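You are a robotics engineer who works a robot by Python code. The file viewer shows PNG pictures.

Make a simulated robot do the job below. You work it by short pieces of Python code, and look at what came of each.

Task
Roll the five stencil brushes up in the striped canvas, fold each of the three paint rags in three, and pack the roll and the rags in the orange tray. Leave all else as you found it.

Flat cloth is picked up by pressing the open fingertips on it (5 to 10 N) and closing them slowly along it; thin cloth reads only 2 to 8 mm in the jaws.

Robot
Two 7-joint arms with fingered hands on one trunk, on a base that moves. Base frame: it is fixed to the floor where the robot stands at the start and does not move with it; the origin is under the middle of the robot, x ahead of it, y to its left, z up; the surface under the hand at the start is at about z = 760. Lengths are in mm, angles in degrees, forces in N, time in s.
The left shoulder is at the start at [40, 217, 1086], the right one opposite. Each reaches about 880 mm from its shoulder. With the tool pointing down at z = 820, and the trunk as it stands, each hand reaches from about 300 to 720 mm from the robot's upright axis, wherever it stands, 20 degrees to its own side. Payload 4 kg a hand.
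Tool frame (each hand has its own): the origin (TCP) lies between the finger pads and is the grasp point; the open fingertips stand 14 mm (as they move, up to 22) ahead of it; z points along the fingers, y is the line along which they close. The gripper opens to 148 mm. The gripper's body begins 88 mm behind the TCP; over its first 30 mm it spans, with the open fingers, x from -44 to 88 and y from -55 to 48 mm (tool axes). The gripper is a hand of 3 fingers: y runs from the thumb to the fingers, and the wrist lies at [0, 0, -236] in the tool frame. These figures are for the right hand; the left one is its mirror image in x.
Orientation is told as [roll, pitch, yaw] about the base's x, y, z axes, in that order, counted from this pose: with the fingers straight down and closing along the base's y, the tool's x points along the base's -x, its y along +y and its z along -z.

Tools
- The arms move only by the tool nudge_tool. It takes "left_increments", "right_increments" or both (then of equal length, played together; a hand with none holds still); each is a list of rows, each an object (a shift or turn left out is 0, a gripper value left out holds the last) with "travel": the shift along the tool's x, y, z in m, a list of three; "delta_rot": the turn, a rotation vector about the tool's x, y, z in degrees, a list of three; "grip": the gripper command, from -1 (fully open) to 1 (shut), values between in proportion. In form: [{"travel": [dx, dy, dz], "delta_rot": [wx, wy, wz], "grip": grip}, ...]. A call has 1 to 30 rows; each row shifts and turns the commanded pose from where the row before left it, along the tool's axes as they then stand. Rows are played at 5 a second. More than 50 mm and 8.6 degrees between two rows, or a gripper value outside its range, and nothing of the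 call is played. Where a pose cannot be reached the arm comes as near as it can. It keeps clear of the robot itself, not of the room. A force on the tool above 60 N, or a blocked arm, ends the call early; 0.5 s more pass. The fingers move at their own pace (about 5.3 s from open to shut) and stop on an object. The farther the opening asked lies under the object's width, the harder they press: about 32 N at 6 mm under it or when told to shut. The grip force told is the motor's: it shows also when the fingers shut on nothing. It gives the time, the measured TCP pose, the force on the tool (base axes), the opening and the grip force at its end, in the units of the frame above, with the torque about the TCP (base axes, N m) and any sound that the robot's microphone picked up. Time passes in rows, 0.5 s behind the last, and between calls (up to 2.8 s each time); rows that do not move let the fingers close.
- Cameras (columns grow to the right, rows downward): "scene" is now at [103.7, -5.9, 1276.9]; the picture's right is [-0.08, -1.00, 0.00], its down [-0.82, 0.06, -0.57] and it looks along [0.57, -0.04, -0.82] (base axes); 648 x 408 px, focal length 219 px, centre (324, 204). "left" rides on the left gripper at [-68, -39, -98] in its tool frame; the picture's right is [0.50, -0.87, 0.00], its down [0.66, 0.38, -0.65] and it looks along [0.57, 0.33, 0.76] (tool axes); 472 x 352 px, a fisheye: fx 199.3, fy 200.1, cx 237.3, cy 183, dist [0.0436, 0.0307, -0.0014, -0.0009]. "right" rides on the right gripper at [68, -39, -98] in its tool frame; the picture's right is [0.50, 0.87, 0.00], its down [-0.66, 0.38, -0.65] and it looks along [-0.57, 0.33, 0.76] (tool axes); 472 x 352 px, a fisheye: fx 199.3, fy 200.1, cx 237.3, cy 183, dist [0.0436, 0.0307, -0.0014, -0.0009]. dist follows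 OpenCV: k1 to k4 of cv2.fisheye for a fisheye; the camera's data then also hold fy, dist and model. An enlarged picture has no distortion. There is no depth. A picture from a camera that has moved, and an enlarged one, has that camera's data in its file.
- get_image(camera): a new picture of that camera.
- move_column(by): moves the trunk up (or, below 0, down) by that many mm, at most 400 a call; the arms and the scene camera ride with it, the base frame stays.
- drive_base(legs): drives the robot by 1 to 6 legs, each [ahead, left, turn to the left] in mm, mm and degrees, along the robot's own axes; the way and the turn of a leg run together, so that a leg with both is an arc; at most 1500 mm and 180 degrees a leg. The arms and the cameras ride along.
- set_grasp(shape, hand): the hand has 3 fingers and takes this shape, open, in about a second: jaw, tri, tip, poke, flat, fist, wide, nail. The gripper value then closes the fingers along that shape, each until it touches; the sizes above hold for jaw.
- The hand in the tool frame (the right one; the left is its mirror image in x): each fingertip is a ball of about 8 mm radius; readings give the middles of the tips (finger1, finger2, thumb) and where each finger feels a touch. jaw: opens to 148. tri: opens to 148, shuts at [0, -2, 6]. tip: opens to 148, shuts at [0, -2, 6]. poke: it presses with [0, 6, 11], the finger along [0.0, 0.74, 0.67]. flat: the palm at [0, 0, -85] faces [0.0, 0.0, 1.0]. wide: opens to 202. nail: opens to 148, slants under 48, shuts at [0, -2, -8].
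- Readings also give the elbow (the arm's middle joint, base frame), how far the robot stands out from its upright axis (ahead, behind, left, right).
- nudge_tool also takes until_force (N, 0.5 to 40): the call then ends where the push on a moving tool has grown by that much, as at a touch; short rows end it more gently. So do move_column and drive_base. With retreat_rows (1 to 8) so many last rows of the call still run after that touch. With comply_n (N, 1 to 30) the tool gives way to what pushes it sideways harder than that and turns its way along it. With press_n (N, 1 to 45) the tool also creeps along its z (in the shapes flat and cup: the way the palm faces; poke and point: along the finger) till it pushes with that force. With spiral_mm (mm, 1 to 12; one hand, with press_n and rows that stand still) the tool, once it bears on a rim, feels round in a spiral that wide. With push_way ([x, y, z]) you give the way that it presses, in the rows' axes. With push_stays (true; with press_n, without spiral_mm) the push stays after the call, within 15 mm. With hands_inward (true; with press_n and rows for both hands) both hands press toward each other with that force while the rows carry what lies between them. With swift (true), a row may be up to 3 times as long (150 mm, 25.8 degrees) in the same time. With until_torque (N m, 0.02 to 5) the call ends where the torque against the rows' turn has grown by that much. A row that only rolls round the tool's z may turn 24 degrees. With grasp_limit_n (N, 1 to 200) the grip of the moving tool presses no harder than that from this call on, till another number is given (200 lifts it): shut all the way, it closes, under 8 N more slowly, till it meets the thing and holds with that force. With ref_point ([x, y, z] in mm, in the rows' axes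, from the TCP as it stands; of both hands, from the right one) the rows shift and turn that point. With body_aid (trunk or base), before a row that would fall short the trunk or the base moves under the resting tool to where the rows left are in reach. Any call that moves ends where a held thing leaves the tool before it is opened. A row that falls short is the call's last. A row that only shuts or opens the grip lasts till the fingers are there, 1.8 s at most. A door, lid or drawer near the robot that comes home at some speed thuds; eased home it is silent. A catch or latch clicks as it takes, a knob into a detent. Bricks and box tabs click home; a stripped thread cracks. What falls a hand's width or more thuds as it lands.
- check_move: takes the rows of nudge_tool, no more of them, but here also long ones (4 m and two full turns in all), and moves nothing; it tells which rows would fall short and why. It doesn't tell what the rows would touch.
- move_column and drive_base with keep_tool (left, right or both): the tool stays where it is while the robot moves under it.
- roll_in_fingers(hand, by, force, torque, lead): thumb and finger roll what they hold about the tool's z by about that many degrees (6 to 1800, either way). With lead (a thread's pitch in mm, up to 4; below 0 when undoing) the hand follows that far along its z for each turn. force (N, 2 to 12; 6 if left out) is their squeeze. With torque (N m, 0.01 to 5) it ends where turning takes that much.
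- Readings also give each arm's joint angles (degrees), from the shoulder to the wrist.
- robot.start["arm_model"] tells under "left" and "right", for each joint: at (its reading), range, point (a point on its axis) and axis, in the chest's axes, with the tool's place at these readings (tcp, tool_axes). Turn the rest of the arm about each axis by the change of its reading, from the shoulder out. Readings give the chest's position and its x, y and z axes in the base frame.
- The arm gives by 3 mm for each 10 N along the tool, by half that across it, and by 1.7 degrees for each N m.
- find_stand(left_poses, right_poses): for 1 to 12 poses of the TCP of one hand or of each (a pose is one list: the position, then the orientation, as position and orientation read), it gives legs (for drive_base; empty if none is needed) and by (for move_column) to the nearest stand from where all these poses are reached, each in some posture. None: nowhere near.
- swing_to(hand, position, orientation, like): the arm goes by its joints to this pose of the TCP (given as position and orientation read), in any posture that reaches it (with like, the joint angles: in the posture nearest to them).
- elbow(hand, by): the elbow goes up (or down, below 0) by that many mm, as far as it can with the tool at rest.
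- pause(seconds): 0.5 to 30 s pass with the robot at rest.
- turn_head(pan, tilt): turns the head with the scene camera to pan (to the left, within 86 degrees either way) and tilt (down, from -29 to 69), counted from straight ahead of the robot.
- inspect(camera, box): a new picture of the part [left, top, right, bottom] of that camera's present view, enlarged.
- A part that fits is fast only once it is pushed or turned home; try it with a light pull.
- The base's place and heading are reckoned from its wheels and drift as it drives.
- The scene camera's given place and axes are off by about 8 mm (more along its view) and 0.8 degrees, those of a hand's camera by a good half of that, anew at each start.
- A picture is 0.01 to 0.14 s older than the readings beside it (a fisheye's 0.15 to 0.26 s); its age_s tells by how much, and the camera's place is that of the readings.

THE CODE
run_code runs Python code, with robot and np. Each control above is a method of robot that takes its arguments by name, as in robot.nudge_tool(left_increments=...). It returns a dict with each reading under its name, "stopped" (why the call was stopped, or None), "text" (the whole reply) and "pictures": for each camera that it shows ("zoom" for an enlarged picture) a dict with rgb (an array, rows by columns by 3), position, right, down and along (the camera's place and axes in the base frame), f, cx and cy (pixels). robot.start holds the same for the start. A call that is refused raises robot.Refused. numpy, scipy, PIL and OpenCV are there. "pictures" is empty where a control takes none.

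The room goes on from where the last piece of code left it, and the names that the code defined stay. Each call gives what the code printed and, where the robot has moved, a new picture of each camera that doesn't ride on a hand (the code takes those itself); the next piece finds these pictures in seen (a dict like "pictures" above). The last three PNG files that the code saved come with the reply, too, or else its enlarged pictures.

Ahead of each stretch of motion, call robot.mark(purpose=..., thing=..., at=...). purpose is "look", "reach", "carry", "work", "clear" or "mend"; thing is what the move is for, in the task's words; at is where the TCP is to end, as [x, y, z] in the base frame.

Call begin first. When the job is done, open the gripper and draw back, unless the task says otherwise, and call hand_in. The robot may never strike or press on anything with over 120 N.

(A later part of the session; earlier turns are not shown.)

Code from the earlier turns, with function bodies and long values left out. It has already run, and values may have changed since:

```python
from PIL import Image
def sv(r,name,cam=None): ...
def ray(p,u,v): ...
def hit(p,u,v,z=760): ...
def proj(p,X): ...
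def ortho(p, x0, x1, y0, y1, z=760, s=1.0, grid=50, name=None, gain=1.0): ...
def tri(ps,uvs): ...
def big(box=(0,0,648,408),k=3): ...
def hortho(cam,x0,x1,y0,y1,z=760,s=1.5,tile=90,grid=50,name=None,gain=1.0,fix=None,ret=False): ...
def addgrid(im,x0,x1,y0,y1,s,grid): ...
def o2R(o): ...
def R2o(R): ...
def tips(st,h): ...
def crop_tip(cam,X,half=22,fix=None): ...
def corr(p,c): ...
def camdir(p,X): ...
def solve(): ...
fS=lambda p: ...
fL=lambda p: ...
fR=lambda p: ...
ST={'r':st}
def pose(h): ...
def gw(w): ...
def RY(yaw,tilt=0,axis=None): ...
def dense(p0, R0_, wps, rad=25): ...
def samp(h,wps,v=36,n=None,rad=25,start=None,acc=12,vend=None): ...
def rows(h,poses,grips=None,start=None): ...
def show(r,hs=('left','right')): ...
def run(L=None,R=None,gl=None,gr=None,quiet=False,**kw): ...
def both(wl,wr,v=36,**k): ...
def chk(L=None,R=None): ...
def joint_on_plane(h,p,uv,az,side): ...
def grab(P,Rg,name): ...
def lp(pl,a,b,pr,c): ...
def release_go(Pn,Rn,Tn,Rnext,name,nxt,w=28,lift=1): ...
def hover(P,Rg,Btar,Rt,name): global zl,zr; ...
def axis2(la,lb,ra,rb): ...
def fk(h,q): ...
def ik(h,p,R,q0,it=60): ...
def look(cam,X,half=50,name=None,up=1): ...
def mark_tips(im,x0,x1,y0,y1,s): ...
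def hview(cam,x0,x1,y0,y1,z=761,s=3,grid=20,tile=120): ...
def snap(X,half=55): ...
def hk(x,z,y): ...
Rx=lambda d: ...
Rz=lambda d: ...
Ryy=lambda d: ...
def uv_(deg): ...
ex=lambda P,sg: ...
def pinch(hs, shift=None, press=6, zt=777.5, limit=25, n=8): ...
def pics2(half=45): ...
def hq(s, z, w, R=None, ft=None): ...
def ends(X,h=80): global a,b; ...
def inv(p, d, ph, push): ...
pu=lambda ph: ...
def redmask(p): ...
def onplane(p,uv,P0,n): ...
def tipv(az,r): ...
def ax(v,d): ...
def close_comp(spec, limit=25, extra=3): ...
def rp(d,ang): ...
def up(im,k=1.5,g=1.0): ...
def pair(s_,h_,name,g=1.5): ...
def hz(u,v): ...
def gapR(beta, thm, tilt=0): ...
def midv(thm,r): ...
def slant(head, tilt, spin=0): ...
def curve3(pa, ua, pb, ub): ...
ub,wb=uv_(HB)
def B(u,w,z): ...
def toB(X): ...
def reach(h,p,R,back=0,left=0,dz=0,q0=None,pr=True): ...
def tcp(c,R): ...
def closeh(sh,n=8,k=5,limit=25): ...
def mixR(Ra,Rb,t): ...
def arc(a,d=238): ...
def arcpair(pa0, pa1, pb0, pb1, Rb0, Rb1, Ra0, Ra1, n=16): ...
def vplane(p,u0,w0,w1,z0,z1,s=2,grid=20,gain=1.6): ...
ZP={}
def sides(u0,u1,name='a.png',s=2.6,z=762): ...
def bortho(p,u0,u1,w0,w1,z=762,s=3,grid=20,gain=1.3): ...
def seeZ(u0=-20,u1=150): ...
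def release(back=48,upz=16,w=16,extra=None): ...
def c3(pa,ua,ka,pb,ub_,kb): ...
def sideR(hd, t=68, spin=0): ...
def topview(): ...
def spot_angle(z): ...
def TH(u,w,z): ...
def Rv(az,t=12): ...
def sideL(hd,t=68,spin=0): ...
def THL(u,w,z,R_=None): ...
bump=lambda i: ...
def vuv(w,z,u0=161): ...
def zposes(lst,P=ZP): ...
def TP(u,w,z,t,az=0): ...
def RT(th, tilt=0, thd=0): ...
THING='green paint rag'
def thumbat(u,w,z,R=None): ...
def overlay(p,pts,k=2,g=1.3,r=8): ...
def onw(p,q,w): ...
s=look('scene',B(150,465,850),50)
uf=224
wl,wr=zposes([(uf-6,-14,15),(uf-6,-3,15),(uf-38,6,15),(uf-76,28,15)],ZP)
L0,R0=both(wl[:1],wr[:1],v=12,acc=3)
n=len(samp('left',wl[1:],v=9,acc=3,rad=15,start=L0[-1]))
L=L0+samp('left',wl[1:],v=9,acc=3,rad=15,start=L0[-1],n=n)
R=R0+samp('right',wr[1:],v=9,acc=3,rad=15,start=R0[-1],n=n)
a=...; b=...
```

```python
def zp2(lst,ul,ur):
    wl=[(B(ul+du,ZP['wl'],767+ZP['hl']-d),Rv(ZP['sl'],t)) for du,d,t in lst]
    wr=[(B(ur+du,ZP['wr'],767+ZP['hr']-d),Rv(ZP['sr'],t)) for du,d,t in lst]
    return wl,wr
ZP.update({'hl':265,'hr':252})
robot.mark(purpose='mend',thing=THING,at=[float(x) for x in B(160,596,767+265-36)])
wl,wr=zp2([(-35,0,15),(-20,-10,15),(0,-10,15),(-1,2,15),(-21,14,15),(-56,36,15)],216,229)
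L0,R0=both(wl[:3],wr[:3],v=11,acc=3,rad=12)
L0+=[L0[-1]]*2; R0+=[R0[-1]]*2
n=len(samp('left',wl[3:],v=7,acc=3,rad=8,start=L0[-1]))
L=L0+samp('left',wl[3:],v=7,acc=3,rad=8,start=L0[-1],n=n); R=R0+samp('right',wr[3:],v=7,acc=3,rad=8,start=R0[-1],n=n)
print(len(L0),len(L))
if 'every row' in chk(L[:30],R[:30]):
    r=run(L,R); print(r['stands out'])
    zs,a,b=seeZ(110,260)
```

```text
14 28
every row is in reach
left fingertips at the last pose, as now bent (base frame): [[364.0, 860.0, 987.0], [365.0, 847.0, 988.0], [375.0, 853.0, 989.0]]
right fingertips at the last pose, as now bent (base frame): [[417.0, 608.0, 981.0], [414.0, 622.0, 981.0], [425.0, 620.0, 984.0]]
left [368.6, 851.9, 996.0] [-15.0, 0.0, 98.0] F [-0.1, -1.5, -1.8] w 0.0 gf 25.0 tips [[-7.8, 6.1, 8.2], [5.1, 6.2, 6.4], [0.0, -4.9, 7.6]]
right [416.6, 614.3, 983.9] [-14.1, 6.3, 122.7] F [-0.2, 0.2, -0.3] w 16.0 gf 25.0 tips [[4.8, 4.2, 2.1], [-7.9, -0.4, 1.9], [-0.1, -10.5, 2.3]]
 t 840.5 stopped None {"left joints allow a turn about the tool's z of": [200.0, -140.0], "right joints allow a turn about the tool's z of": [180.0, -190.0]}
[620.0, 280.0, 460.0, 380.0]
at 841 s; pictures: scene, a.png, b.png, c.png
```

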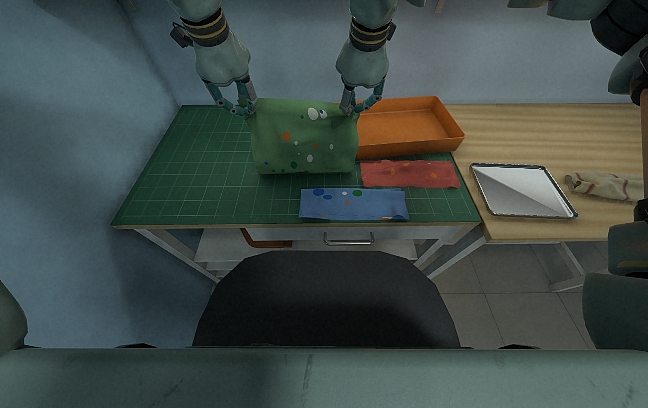

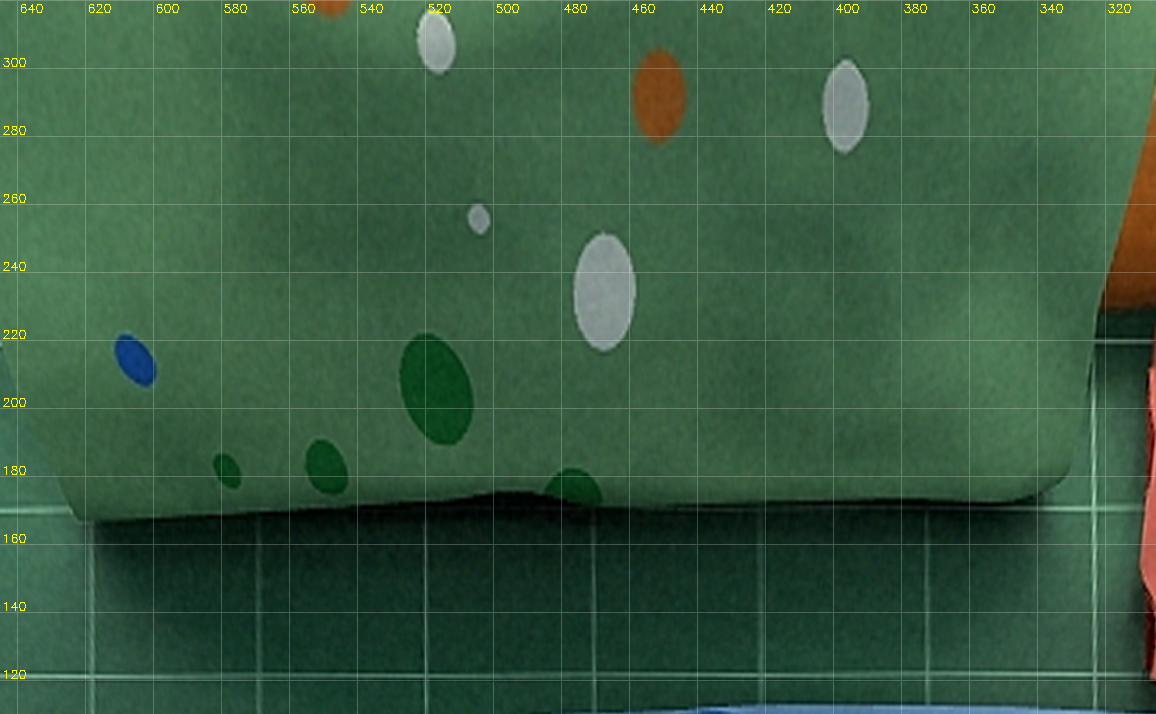

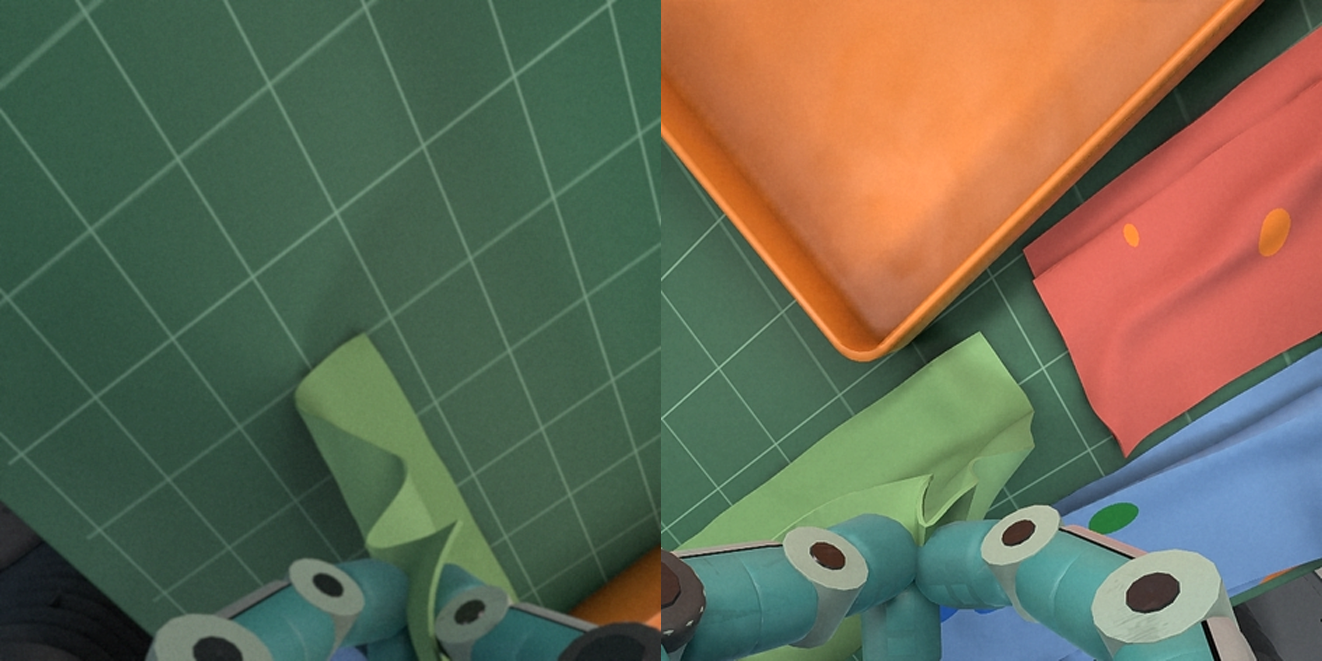

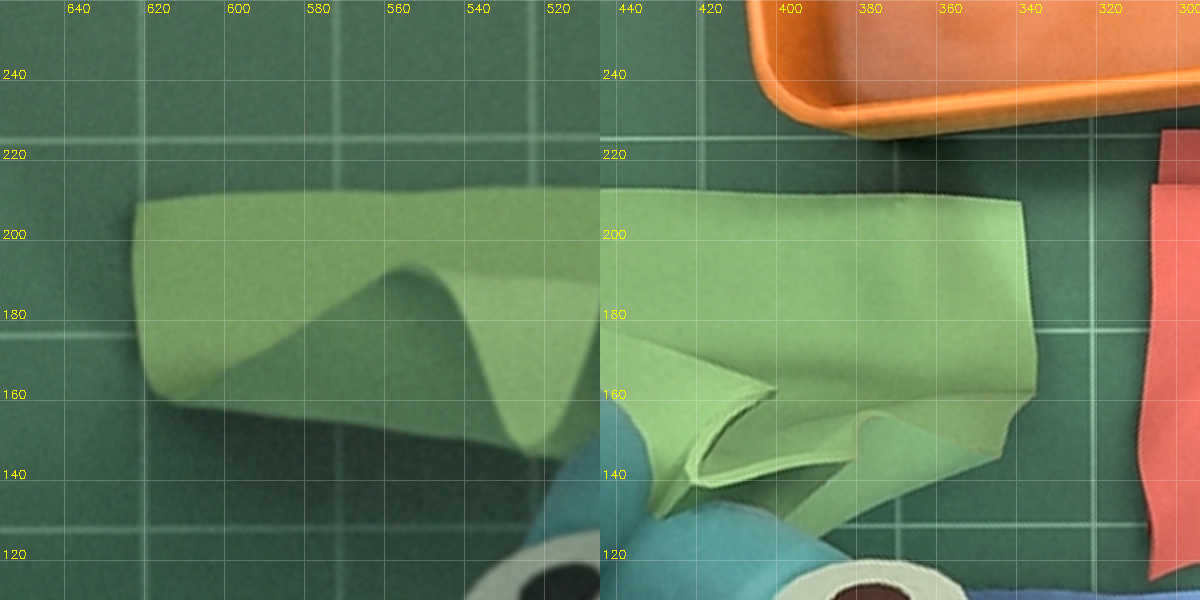

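```python
uf=211
robot.mark(purpose='work',thing=THING,at=[float(x) for x in B(uf-4,596,767+265-178)])
wl,wr=zp2([(-100,58,15),(-138,87,15)],uf,uf+2)
L0,R0=both(wl,wr,v=11,acc=3,rad=15)
wl,wr=zp2([(-102,87,15),(-79,95,15),(-5,177,16)],uf,uf+2)
n=len(samp('left',wl,v=11,acc=3,rad=15,start=L0[-1]))
L=L0+samp('left',wl,v=11,acc=3,rad=15,start=L0[-1],n=n); R=R0+samp('right',wr,v=11,acc=3,rad=15,start=R0[-1],n=n)
print(len(L0),len(L))
if 'every row' in chk(L[:30],R[:30]):
    r=run(L0,R0,quiet=True); print(r['stands out'],r['stopped'])
    if not r['stopped']:
        r=run(L[len(L0):],R[len(L0):]); print(r['stands out'])
    zs,a,b=seeZ(90,240)
```

```text
14 34
every row is in reach
left fingertips at the last pose, as now bent (base frame): [[395.0, 865.0, 863.0], [396.0, 852.0, 863.0], [406.0, 858.0, 866.0]]
right fingertips at the last pose, as now bent (base frame): [[436.0, 611.0, 856.0], [433.0, 624.0, 856.0], [445.0, 622.0, 859.0]]
[520.0, 280.0, 490.0, 400.0] None
left [414.3, 858.2, 854.5] [-15.7, 0.1, 98.1] F [-0.9, -1.4, -1.2] w 0.0 gf 25.1 tips [[-7.8, 6.1, 8.2], [5.1, 6.2, 6.4], [0.0, -4.9, 7.6]]
right [451.6, 618.3, 841.5] [-14.5, 6.5, 122.2] F [-1.3, 0.0, 0.6] w 16.0 gf 25.0 tips [[4.8, 4.2, 2.1], [-7.9, -0.4, 1.9], [-0.1, -10.5, 2.3]]
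 t 848.5 stopped None {"left joints allow a turn about the tool's z of": [220.0, -160.0], "right joints allow a turn about the tool's z of": [180.0, -200.0]}
[650.0, 280.0, 450.0, 380.0]
at 848 s; pictures: scene, a.png, b.png, c.png
```

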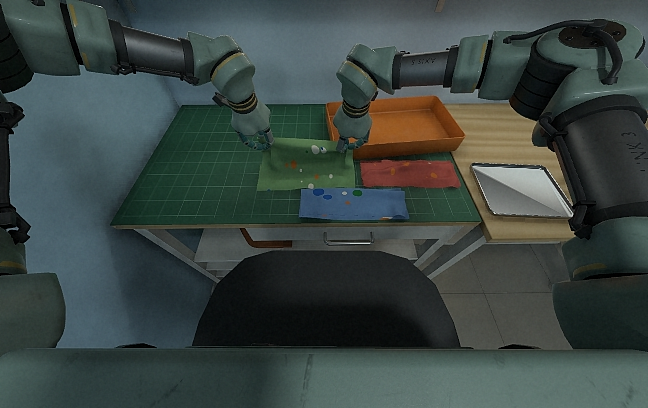

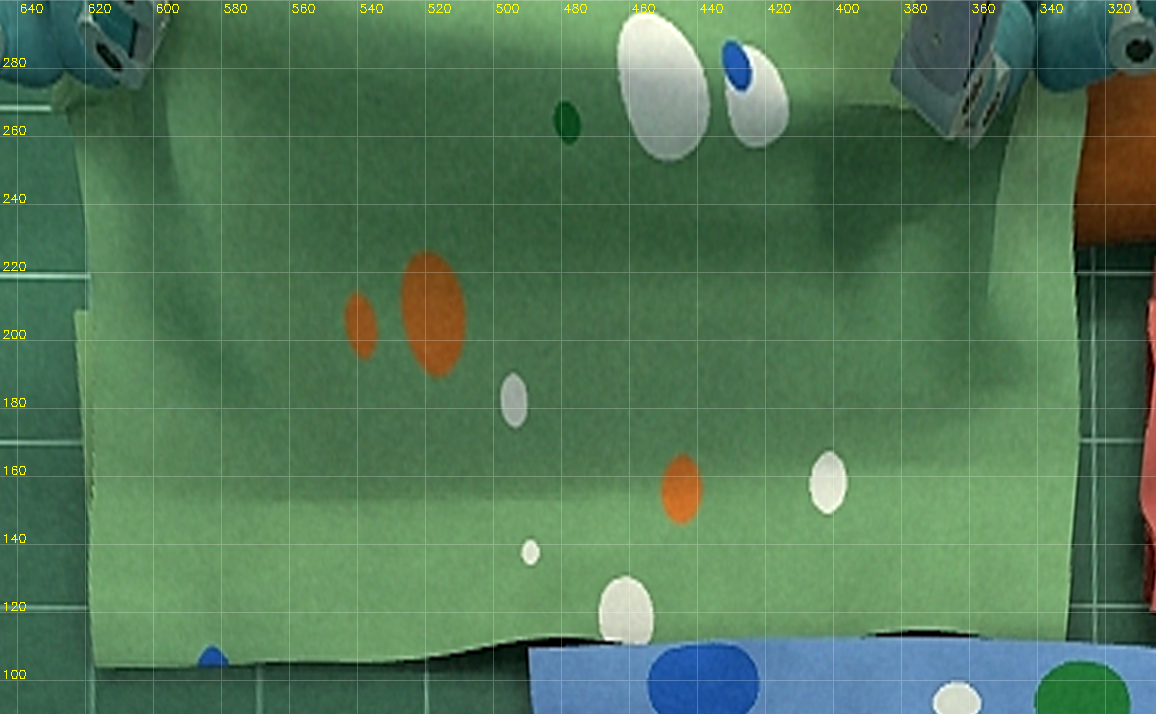

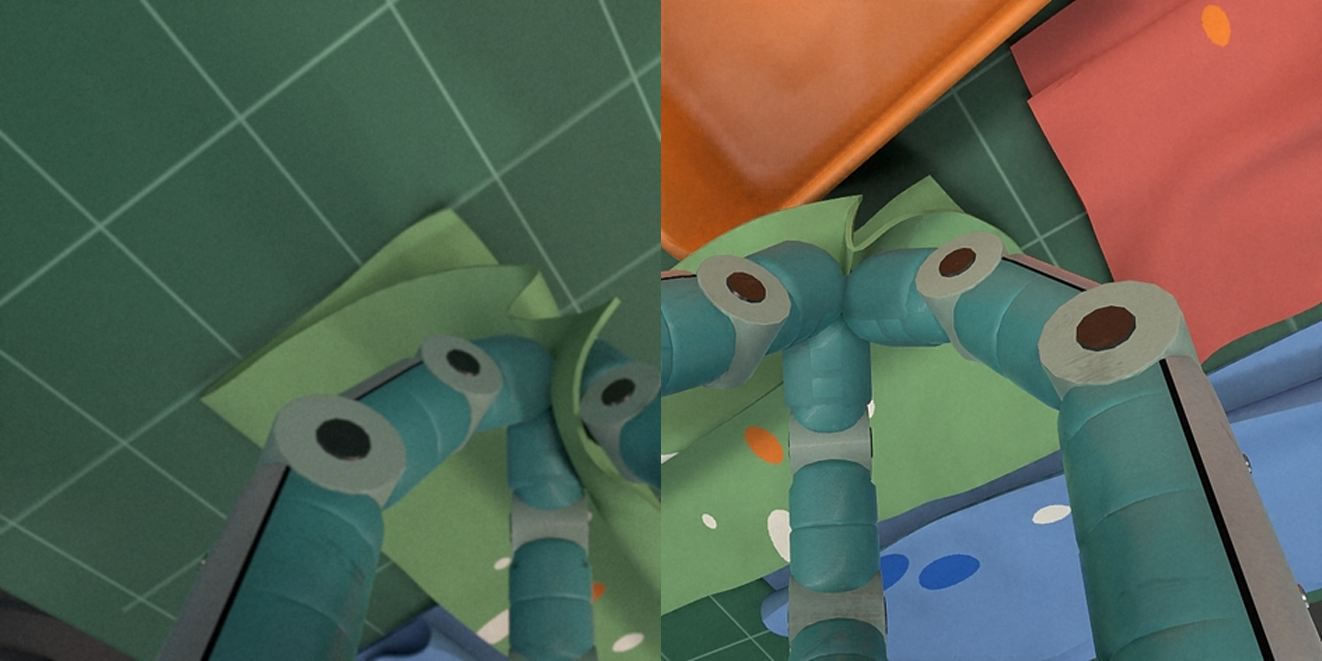

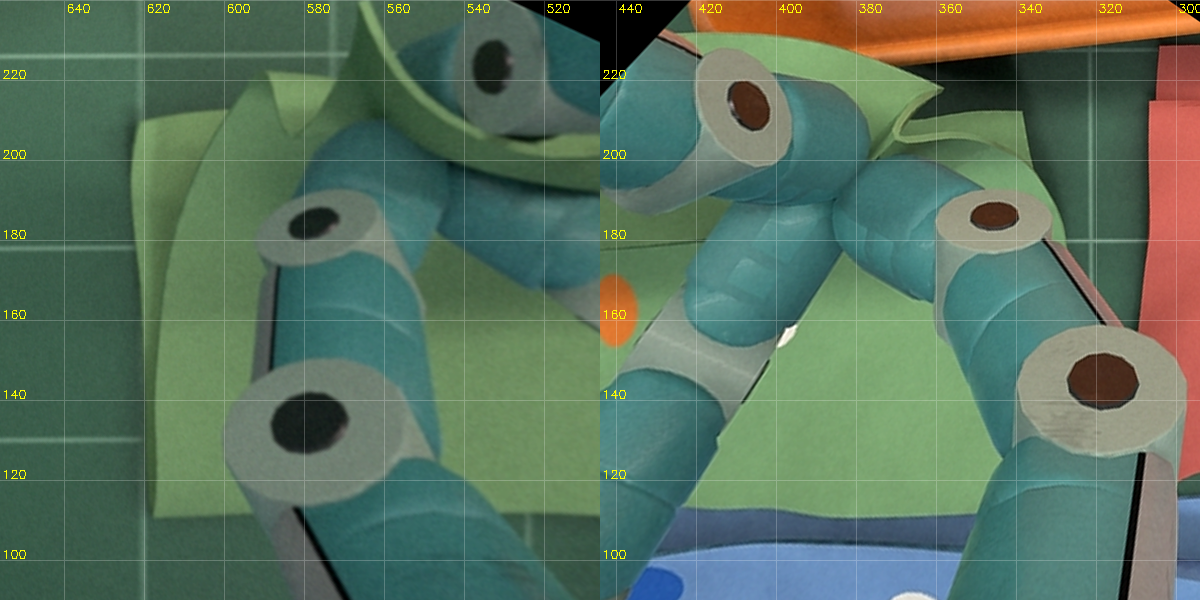

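```python
def TPr(u,w,z,t,az=25):
    R=Rv(az,t); return (B(u,w,z)-2*R[:,2],R)
wl=[TP(207,596,836,16),TP(181,596,831,20),TP(157,596,815,24),TP(141,596,784,27)]
wr=[TPr(209,355,828,16),TPr(186,355,824,19),TPr(164,355,810,22),TPr(149,355,783,25)]
robot.mark(purpose='work',thing=THING,at=[float(x) for x in wl[-1][0]])
L,R=both(wl,wr,v=10,acc=3,rad=10); print(len(L))
if 'every row' in chk(L,R):
    r=run(L,R); print(r['stands out'])
    zs,a,b=seeZ(90,240)
```

```text
14
every row is in reach
left fingertips at the last pose, as now bent (base frame): [[344.0, 857.0, 780.0], [346.0, 844.0, 781.0], [355.0, 850.0, 785.0]]
right fingertips at the last pose, as now bent (base frame): [[393.0, 606.0, 783.0], [390.0, 619.0, 782.0], [400.0, 618.0, 787.0]]
left [346.3, 848.5, 790.0] [-27.1, 0.1, 98.6] F [-0.5, -1.3, -1.3] w 0.0 gf 25.2 tips [[-7.8, 6.1, 8.2], [5.1, 6.2, 6.4], [-0.2, -5.8, 7.9]]
right [391.5, 612.0, 784.8] [-22.8, 10.5, 121.5] F [0.7, -2.0, 1.1] w 16.0 gf 25.1 tips [[4.8, 4.2, 2.1], [-7.9, -0.4, 1.9], [-0.1, -10.5, 2.3]]
 t 851.7 stopped None {"left joints allow a turn about the tool's z of": [270.0, -130.0], "right joints allow a turn about the tool's z of": [150.0, -250.0]}
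[580.0, 280.0, 480.0, 390.0]
at 852 s; pictures: scene, a.png, b.png, c.png
```

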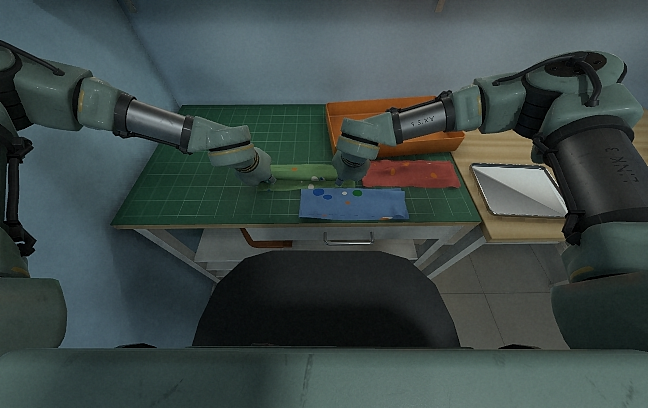

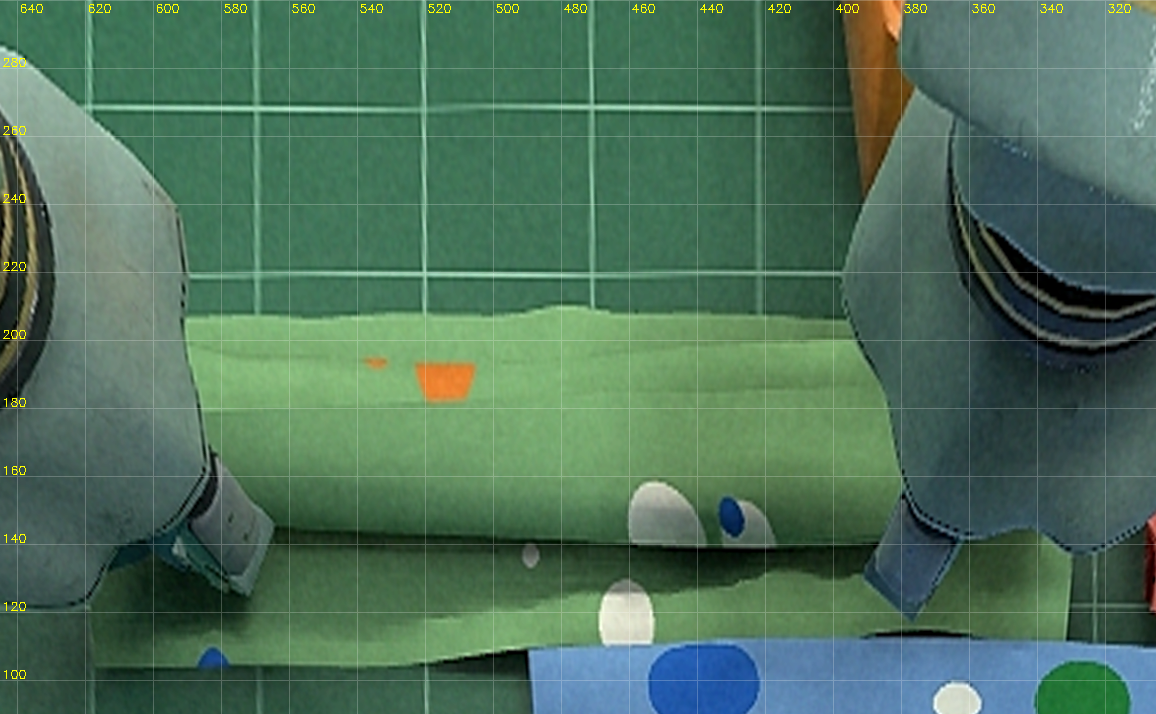

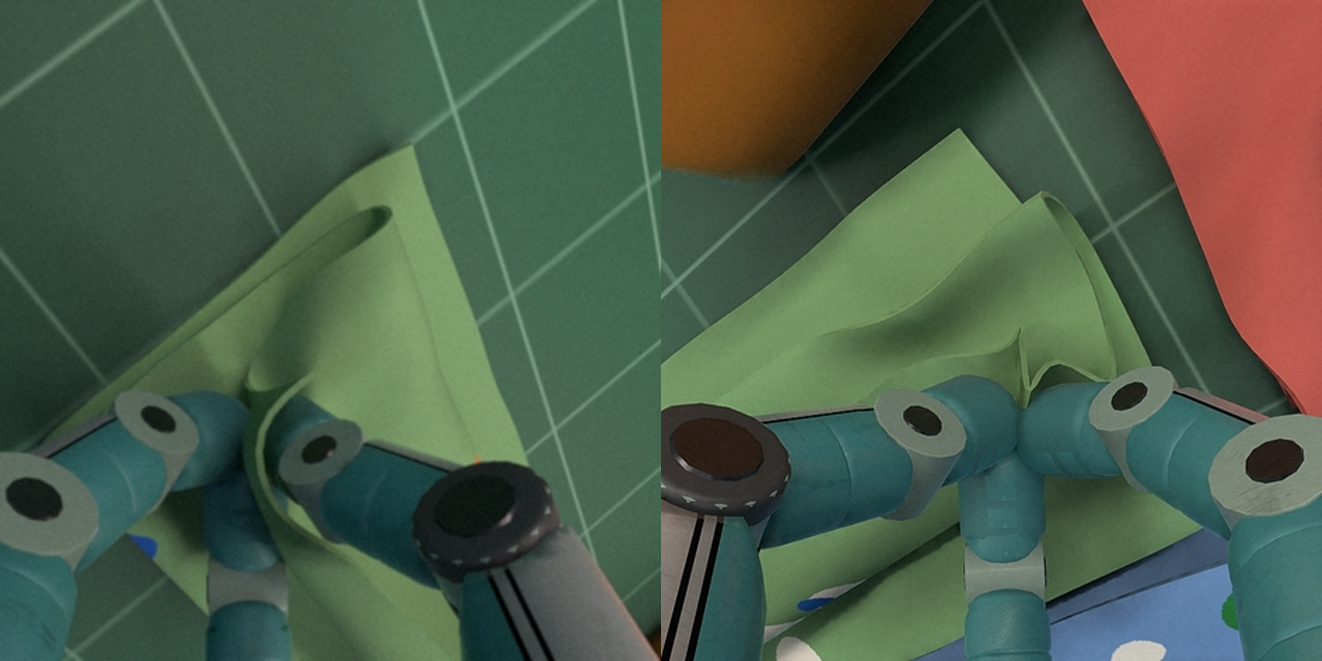

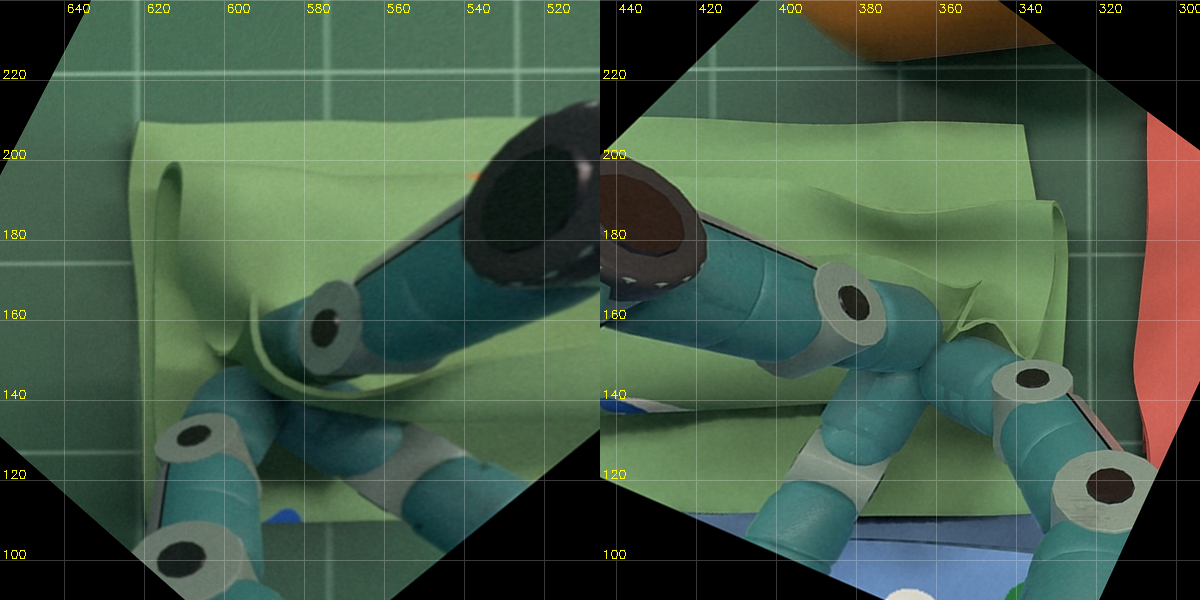

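```python
r=release(back=46,upz=16,w=20)
print(r['stands out'])
zs,a,b=seeZ(80,240)
```

```text
every row is in reach
left fingertips at the last pose, as now bent (base frame): [[287.0, 848.0, 831.0], [288.0, 835.0, 832.0], [298.0, 842.0, 837.0]]
right fingertips at the last pose, as now bent (base frame): [[335.0, 597.0, 833.0], [332.0, 611.0, 833.0], [343.0, 609.0, 838.0]]
left [289.2, 840.6, 840.8] [-27.1, 0.0, 98.6] F [-0.4, -0.4, -2.8] w 20.0 gf 0.0 tips [[-16.5, 9.2, 6.2], [14.3, 9.3, 5.9], [0.1, -18.3, 4.6]]
right [334.2, 603.4, 835.8] [-22.8, 10.5, 121.5] F [-0.1, -1.5, 0.7] w 21.0 gf 0.0 tips [[16.9, 9.1, 6.7], [-16.4, 8.2, 6.1], [0.5, -19.0, 5.8]]
 t 855.8 stopped None {"left joints allow a turn about the tool's z of": [270.0, -120.0], "right joints allow a turn about the tool's z of": [140.0, -260.0]}
[520.0, 280.0, 500.0, 400.0]
at 856 s; pictures: scene, a.png, b.png, c.png
```

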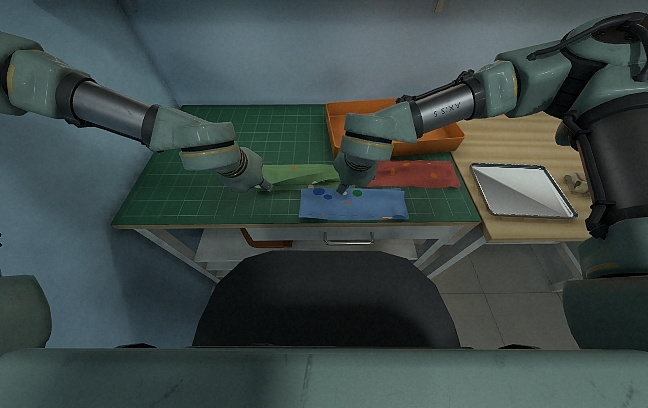

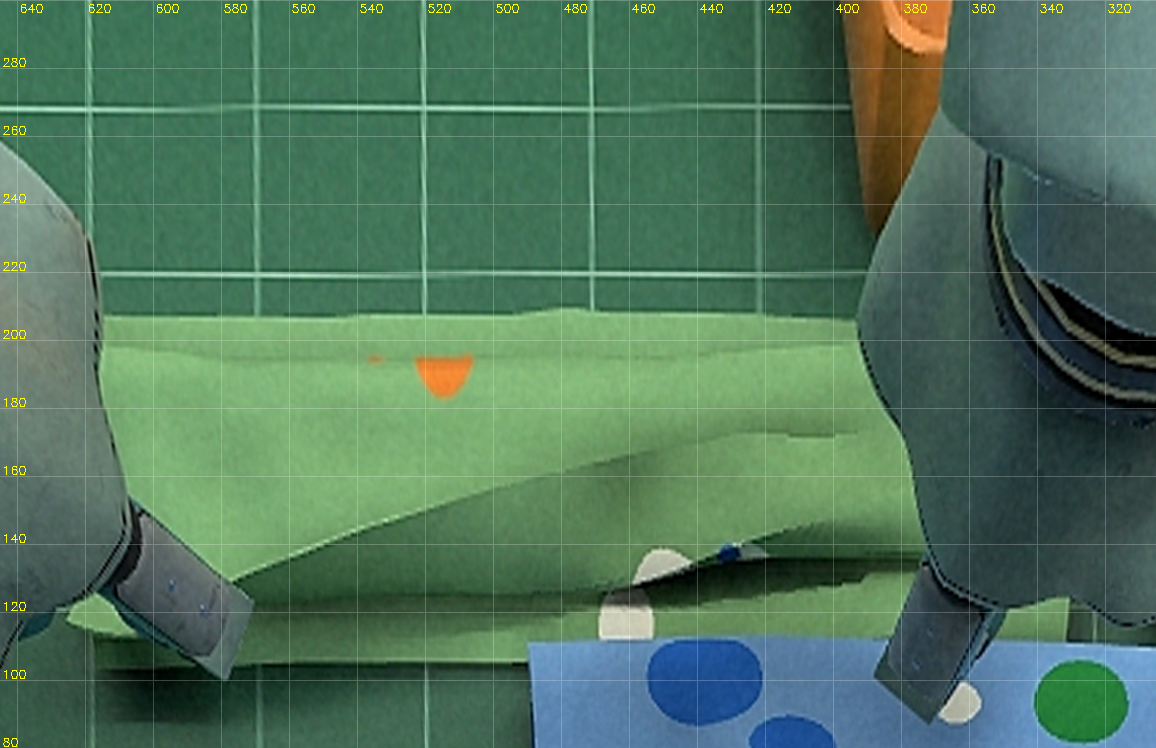

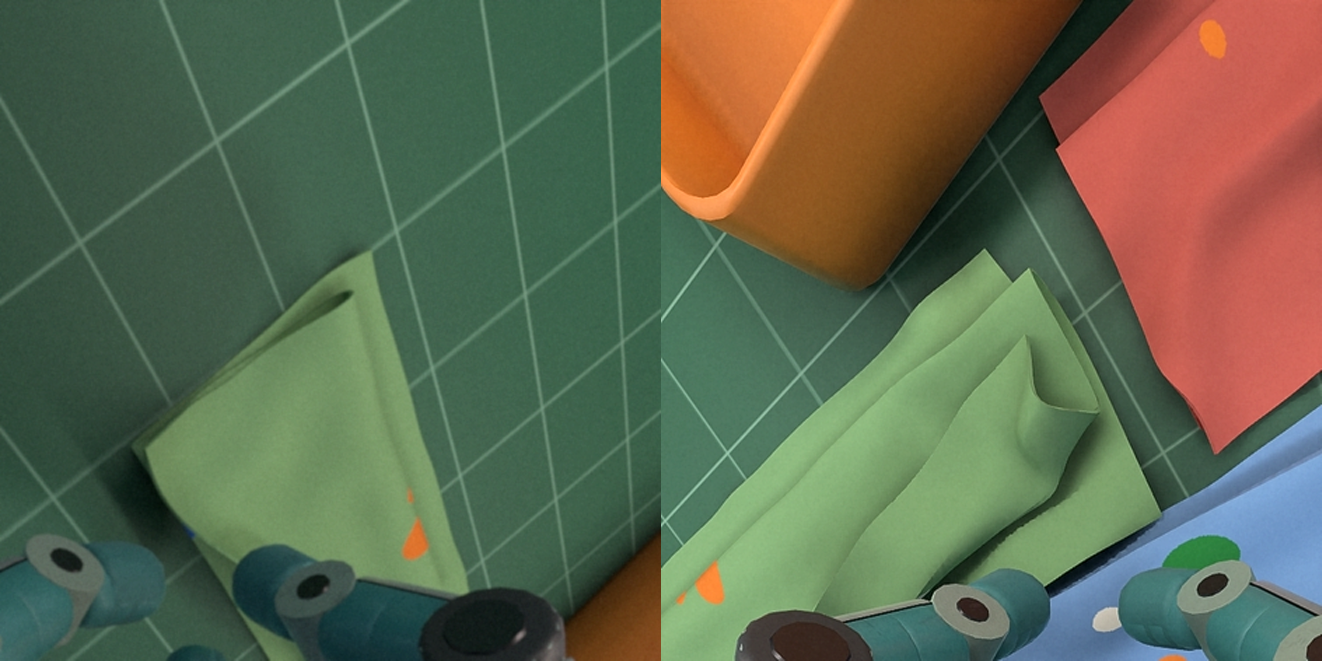

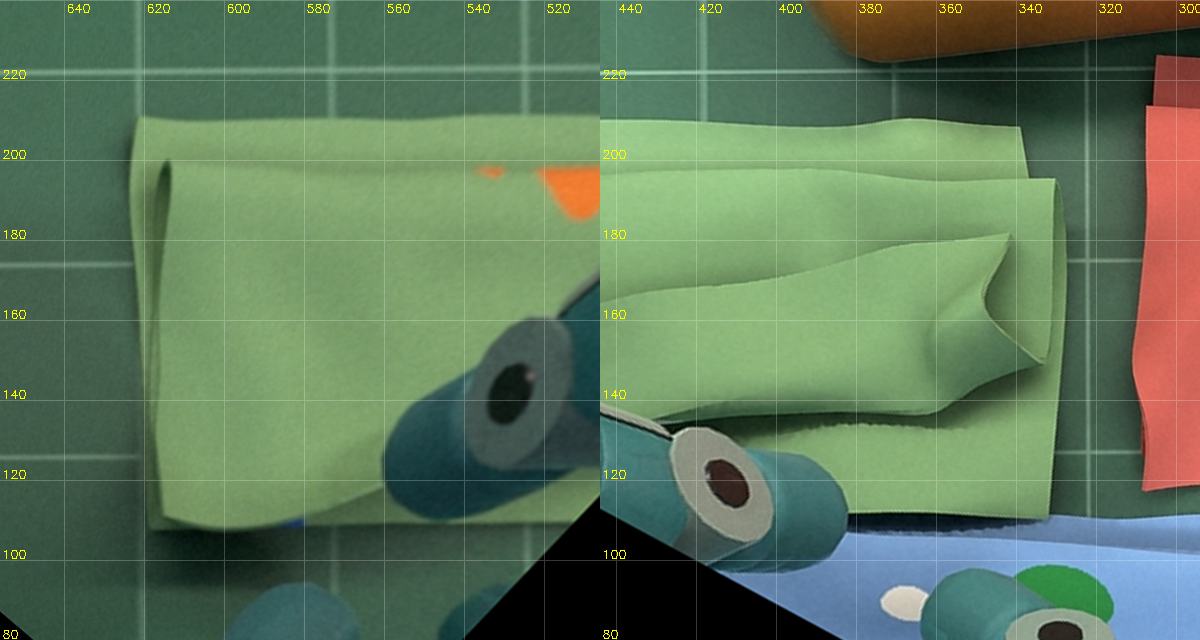

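```python
a=look('left',B(160,370,775),30); b=look('right',B(160,365,772),48)
Image.fromarray(up(a['rgb'],2,1.5)).save('a.png');Image.fromarray(up(b['rgb'],2,1.3)).save('b.png')
print(toB(a['position']),toB(b['position']))
```

```text
[ 68.09512293 665.34942625 945.61157035] [104.23331218 308.67573596 954.12251072]
at 856 s; pictures: a.png, b.png
```

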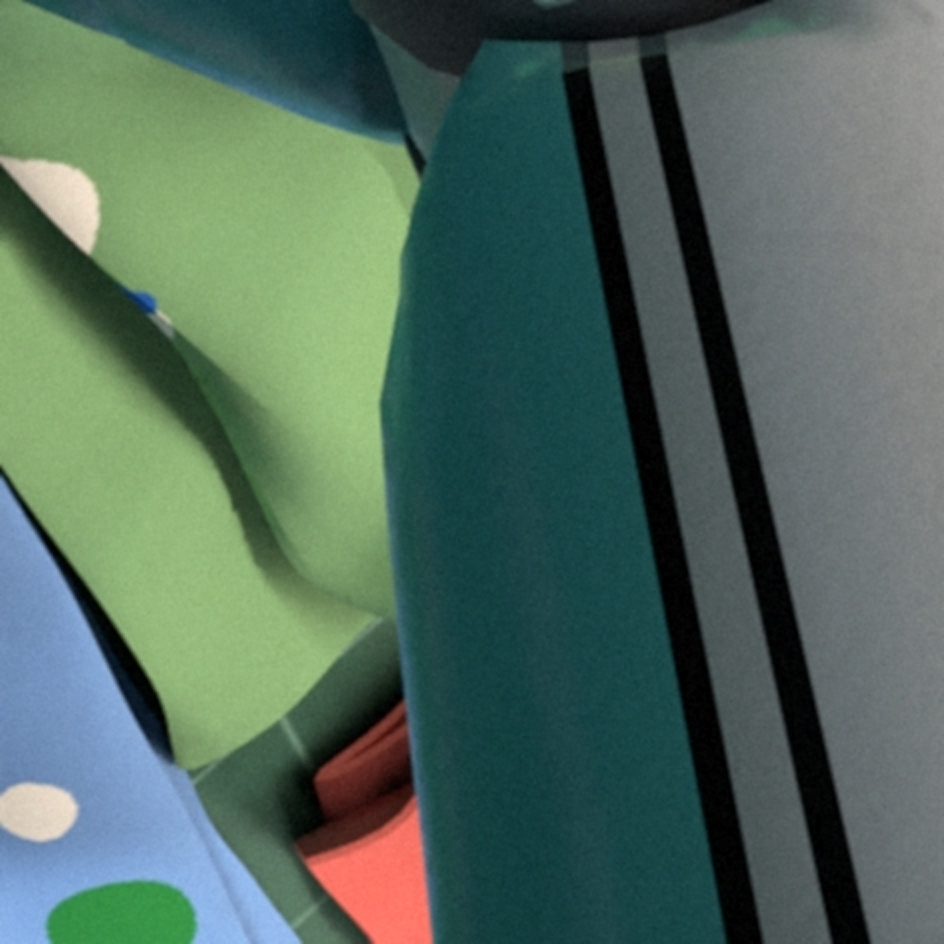

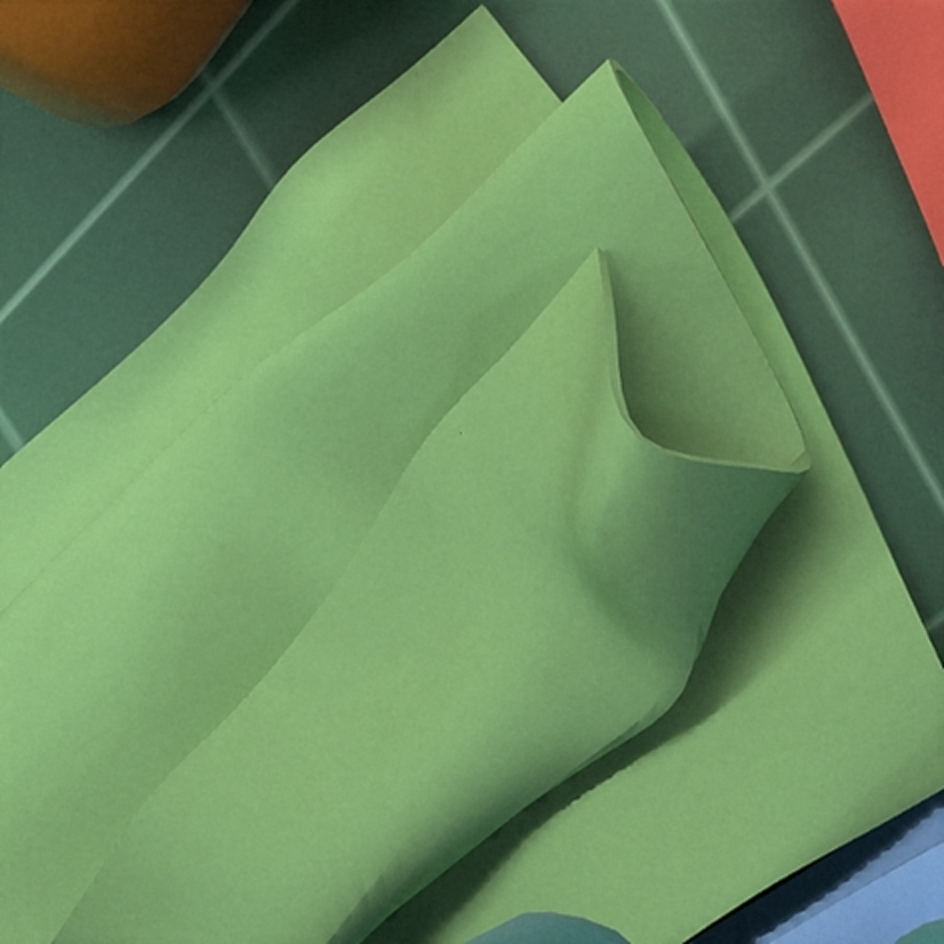

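```python
RF=RT(30,30,80); rr=30; ft=tipv(30,rr)
def fing(u,w,z,R=None):
    R=RF if R is None else R; return (B(u,w,z)-R@ft,R)
p_,R_=fing(160,324,779); print([toB(p_+R_@tipv(a_,rr)).round() for a_ in (30,150,-90)], toB(p_+R_@np.array([68,-39,-98])).round(), toB(p_+R_@np.array([0,-66,-42])).round())
robot.mark(purpose='mend',thing=THING,at=[float(x) for x in fing(160,345,778)[0]])
R=samp('right',[fing(150,320,822),fing(160,322,796)],v=22,acc=8,rad=15); print(len(R))
if 'every row' in chk(None,R):
    r=run(None,R,gr=gw(44)); print([toB(x).round() for x in tips(r,'right')])
    b2=look('right',B(160,350,772),55); s=look('scene',B(160,360,775),18); a=look('left',B(160,370,775),30)
    Image.fromarray(up(b2['rgb'],2,1.3)).save('b.png');Image.fromarray(up(s['rgb'],2,1.7)).save('a.png')
    print(toB(b2['position']))
```

```text
[array([160., 324., 779.]), array([133., 364., 799.]), array([185., 363., 803.])] [219. 263. 870.] [211. 354. 857.]
12
every row is in reach
right fingertips at the last pose, as now bent (base frame): [[407.0, 591.0, 802.0], [387.0, 613.0, 814.0], [419.0, 617.0, 817.0]]
right [404.5, 603.8, 816.4] [-20.6, -22.7, 132.4] F [-1.2, -1.7, -0.2] w 43.6 gf 0.0 tips [[25.9, 14.7, 6.3], [-26.2, 13.9, 6.4], [-0.1, -30.3, 5.7]]
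 t 859.4 stopped None {"right joints allow a turn about the tool's z of": [170.0, -170.0]}
[array([161., 323., 796.]), array([135., 363., 816.]), array([186., 361., 821.])]
[217.62110746 257.39604254 889.13996863]
at 859 s; pictures: scene, b.png, a.png
```

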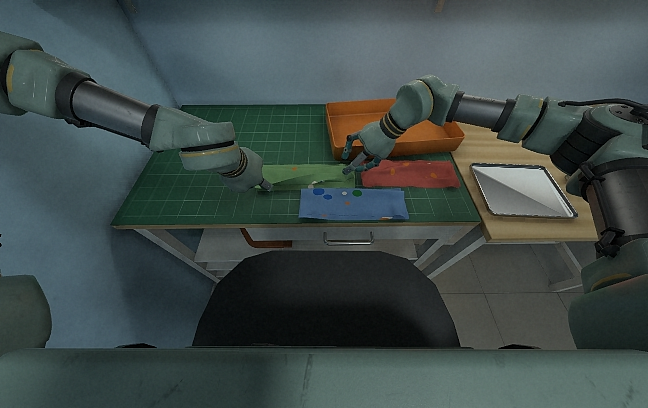

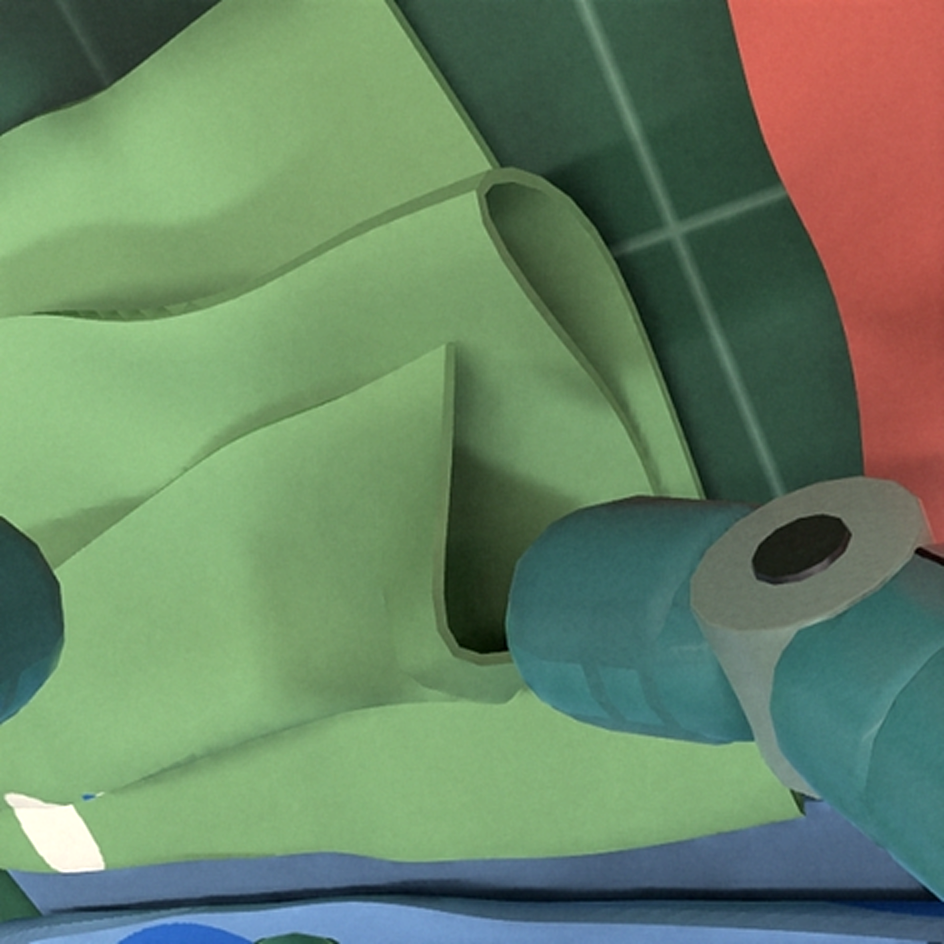

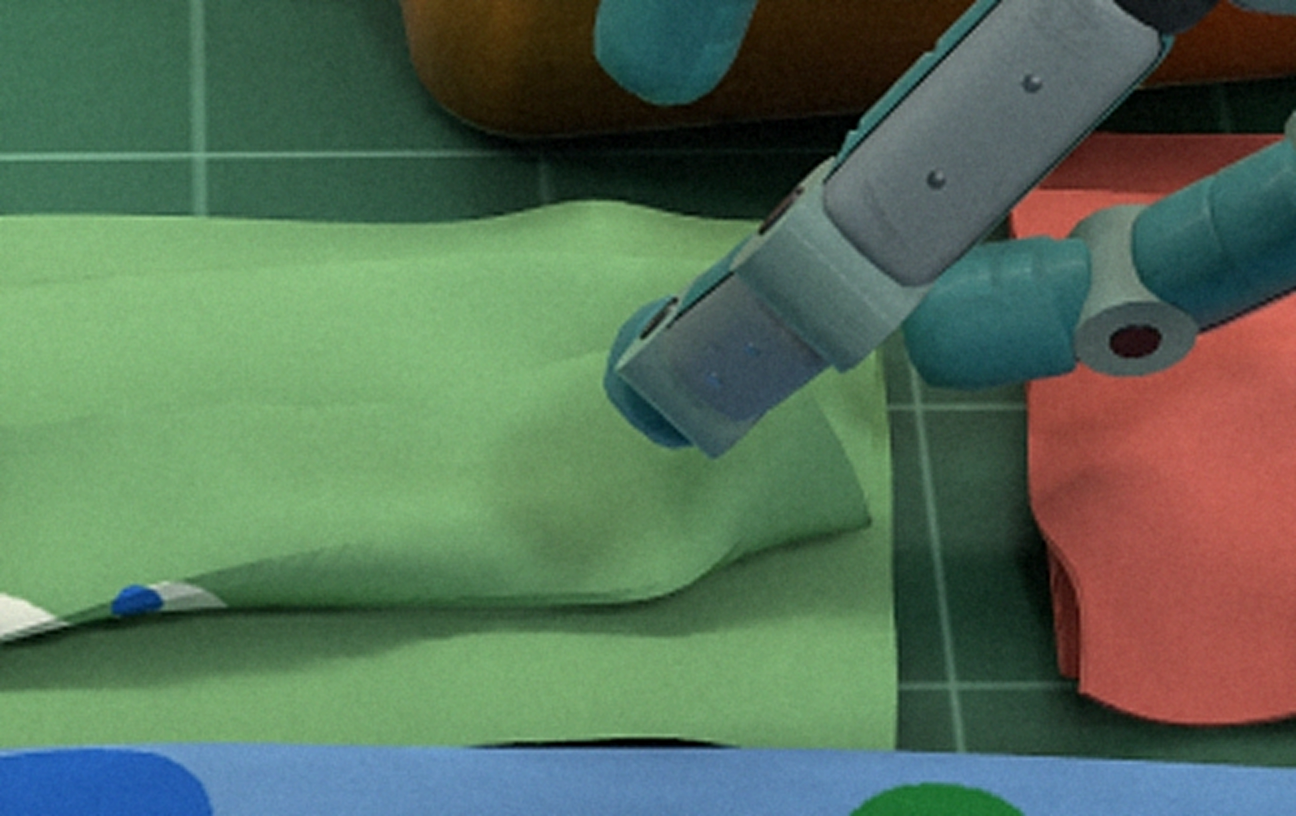

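```python
E=c3(b2,[(450,345),(447,450),(441,560),(445,635),(475,658),(505,657)],2,b,[(600,248),(612,320),(622,400),(640,437),(680,457),(750,466),(805,468)],2)
X,e=tri([b,b2],[np.array((600,248))/2,np.array((450,345))/2]); print(toB(X).round(1),e)
X,e=tri([b,s],[np.array((807,468))/2,np.array((870,524))/2]); print(toB(X).round(1),e)
E=c3(b2,[(482,190),(520,270),(590,370),(640,450)],2,b,[(612,65),(660,160),(720,280),(790,410),(805,460)],2)
E=c3(b2,[(380,378),(250,435),(150,500),(70,560)],2,b,[(600,248),(520,335),(430,435),(350,560),(250,695),(150,805),(50,940)],2)
```

```text
[[178.0, 340.0, 774.0], [173.0, 338.0, 784.0], [166.0, 339.0, 791.0], [159.0, 342.0, 792.0], [154.0, 342.0, 789.0], [153.0, 341.0, 787.0]]
[178.  339.9 774.1] [array([-1.4, -0.2]), array([1.8, 0.2])]
[148.  332.3 768. ] [array([ 2.9, -0.3]), array([-2.1, -1.3])]
[[190.0, 329.0, 776.0], [183.0, 329.0, 776.0], [171.0, 331.0, 770.0], [160.0, 331.0, 767.0]]
[[177.0, 349.0, 773.0], [175.0, 369.0, 772.0], [171.0, 390.0, 770.0], [167.0, 408.0, 771.0]]
at 859 s; pictures: none, as the robot has not moved
```

```python
R=samp('right',[fing(161,327,782),fing(161,343,780),fing(159,358,784),fing(152,367,795),fing(138,369,801),fing(120,368,798),fing(100,363,796),fing(84,352,812)],v=8,acc=3,rad=8); print(len(R))
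if 'every row' in chk(None,R):
    r=run(None,R)
    b2=look('right',B(140,370,772),70); s=look('scene',B(150,470,770),45)
    Image.fromarray(up(b2['rgb'],2,1.3)).save('b.png');Image.fromarray(bortho(s,70,250,300,650,z=766,s=3.4,gain=1.7)).save('a.png')
```

```text
21
every row is in reach
right fingertips at the last pose, as now bent (base frame): [[329.0, 599.0, 811.0], [296.0, 634.0, 831.0], [348.0, 641.0, 836.0]]
right [324.1, 621.7, 831.5] [-20.7, -22.7, 132.4] F [-1.4, -1.2, -0.4] w 43.6 gf 0.0 tips [[25.9, 14.7, 6.3], [-26.2, 13.9, 6.4], [-0.1, -30.3, 5.7]]
 t 863.9 stopped None {"right joints allow a turn about the tool's z of": [190.0, -200.0]}
at 864 s; pictures: scene, b.png, a.png
```

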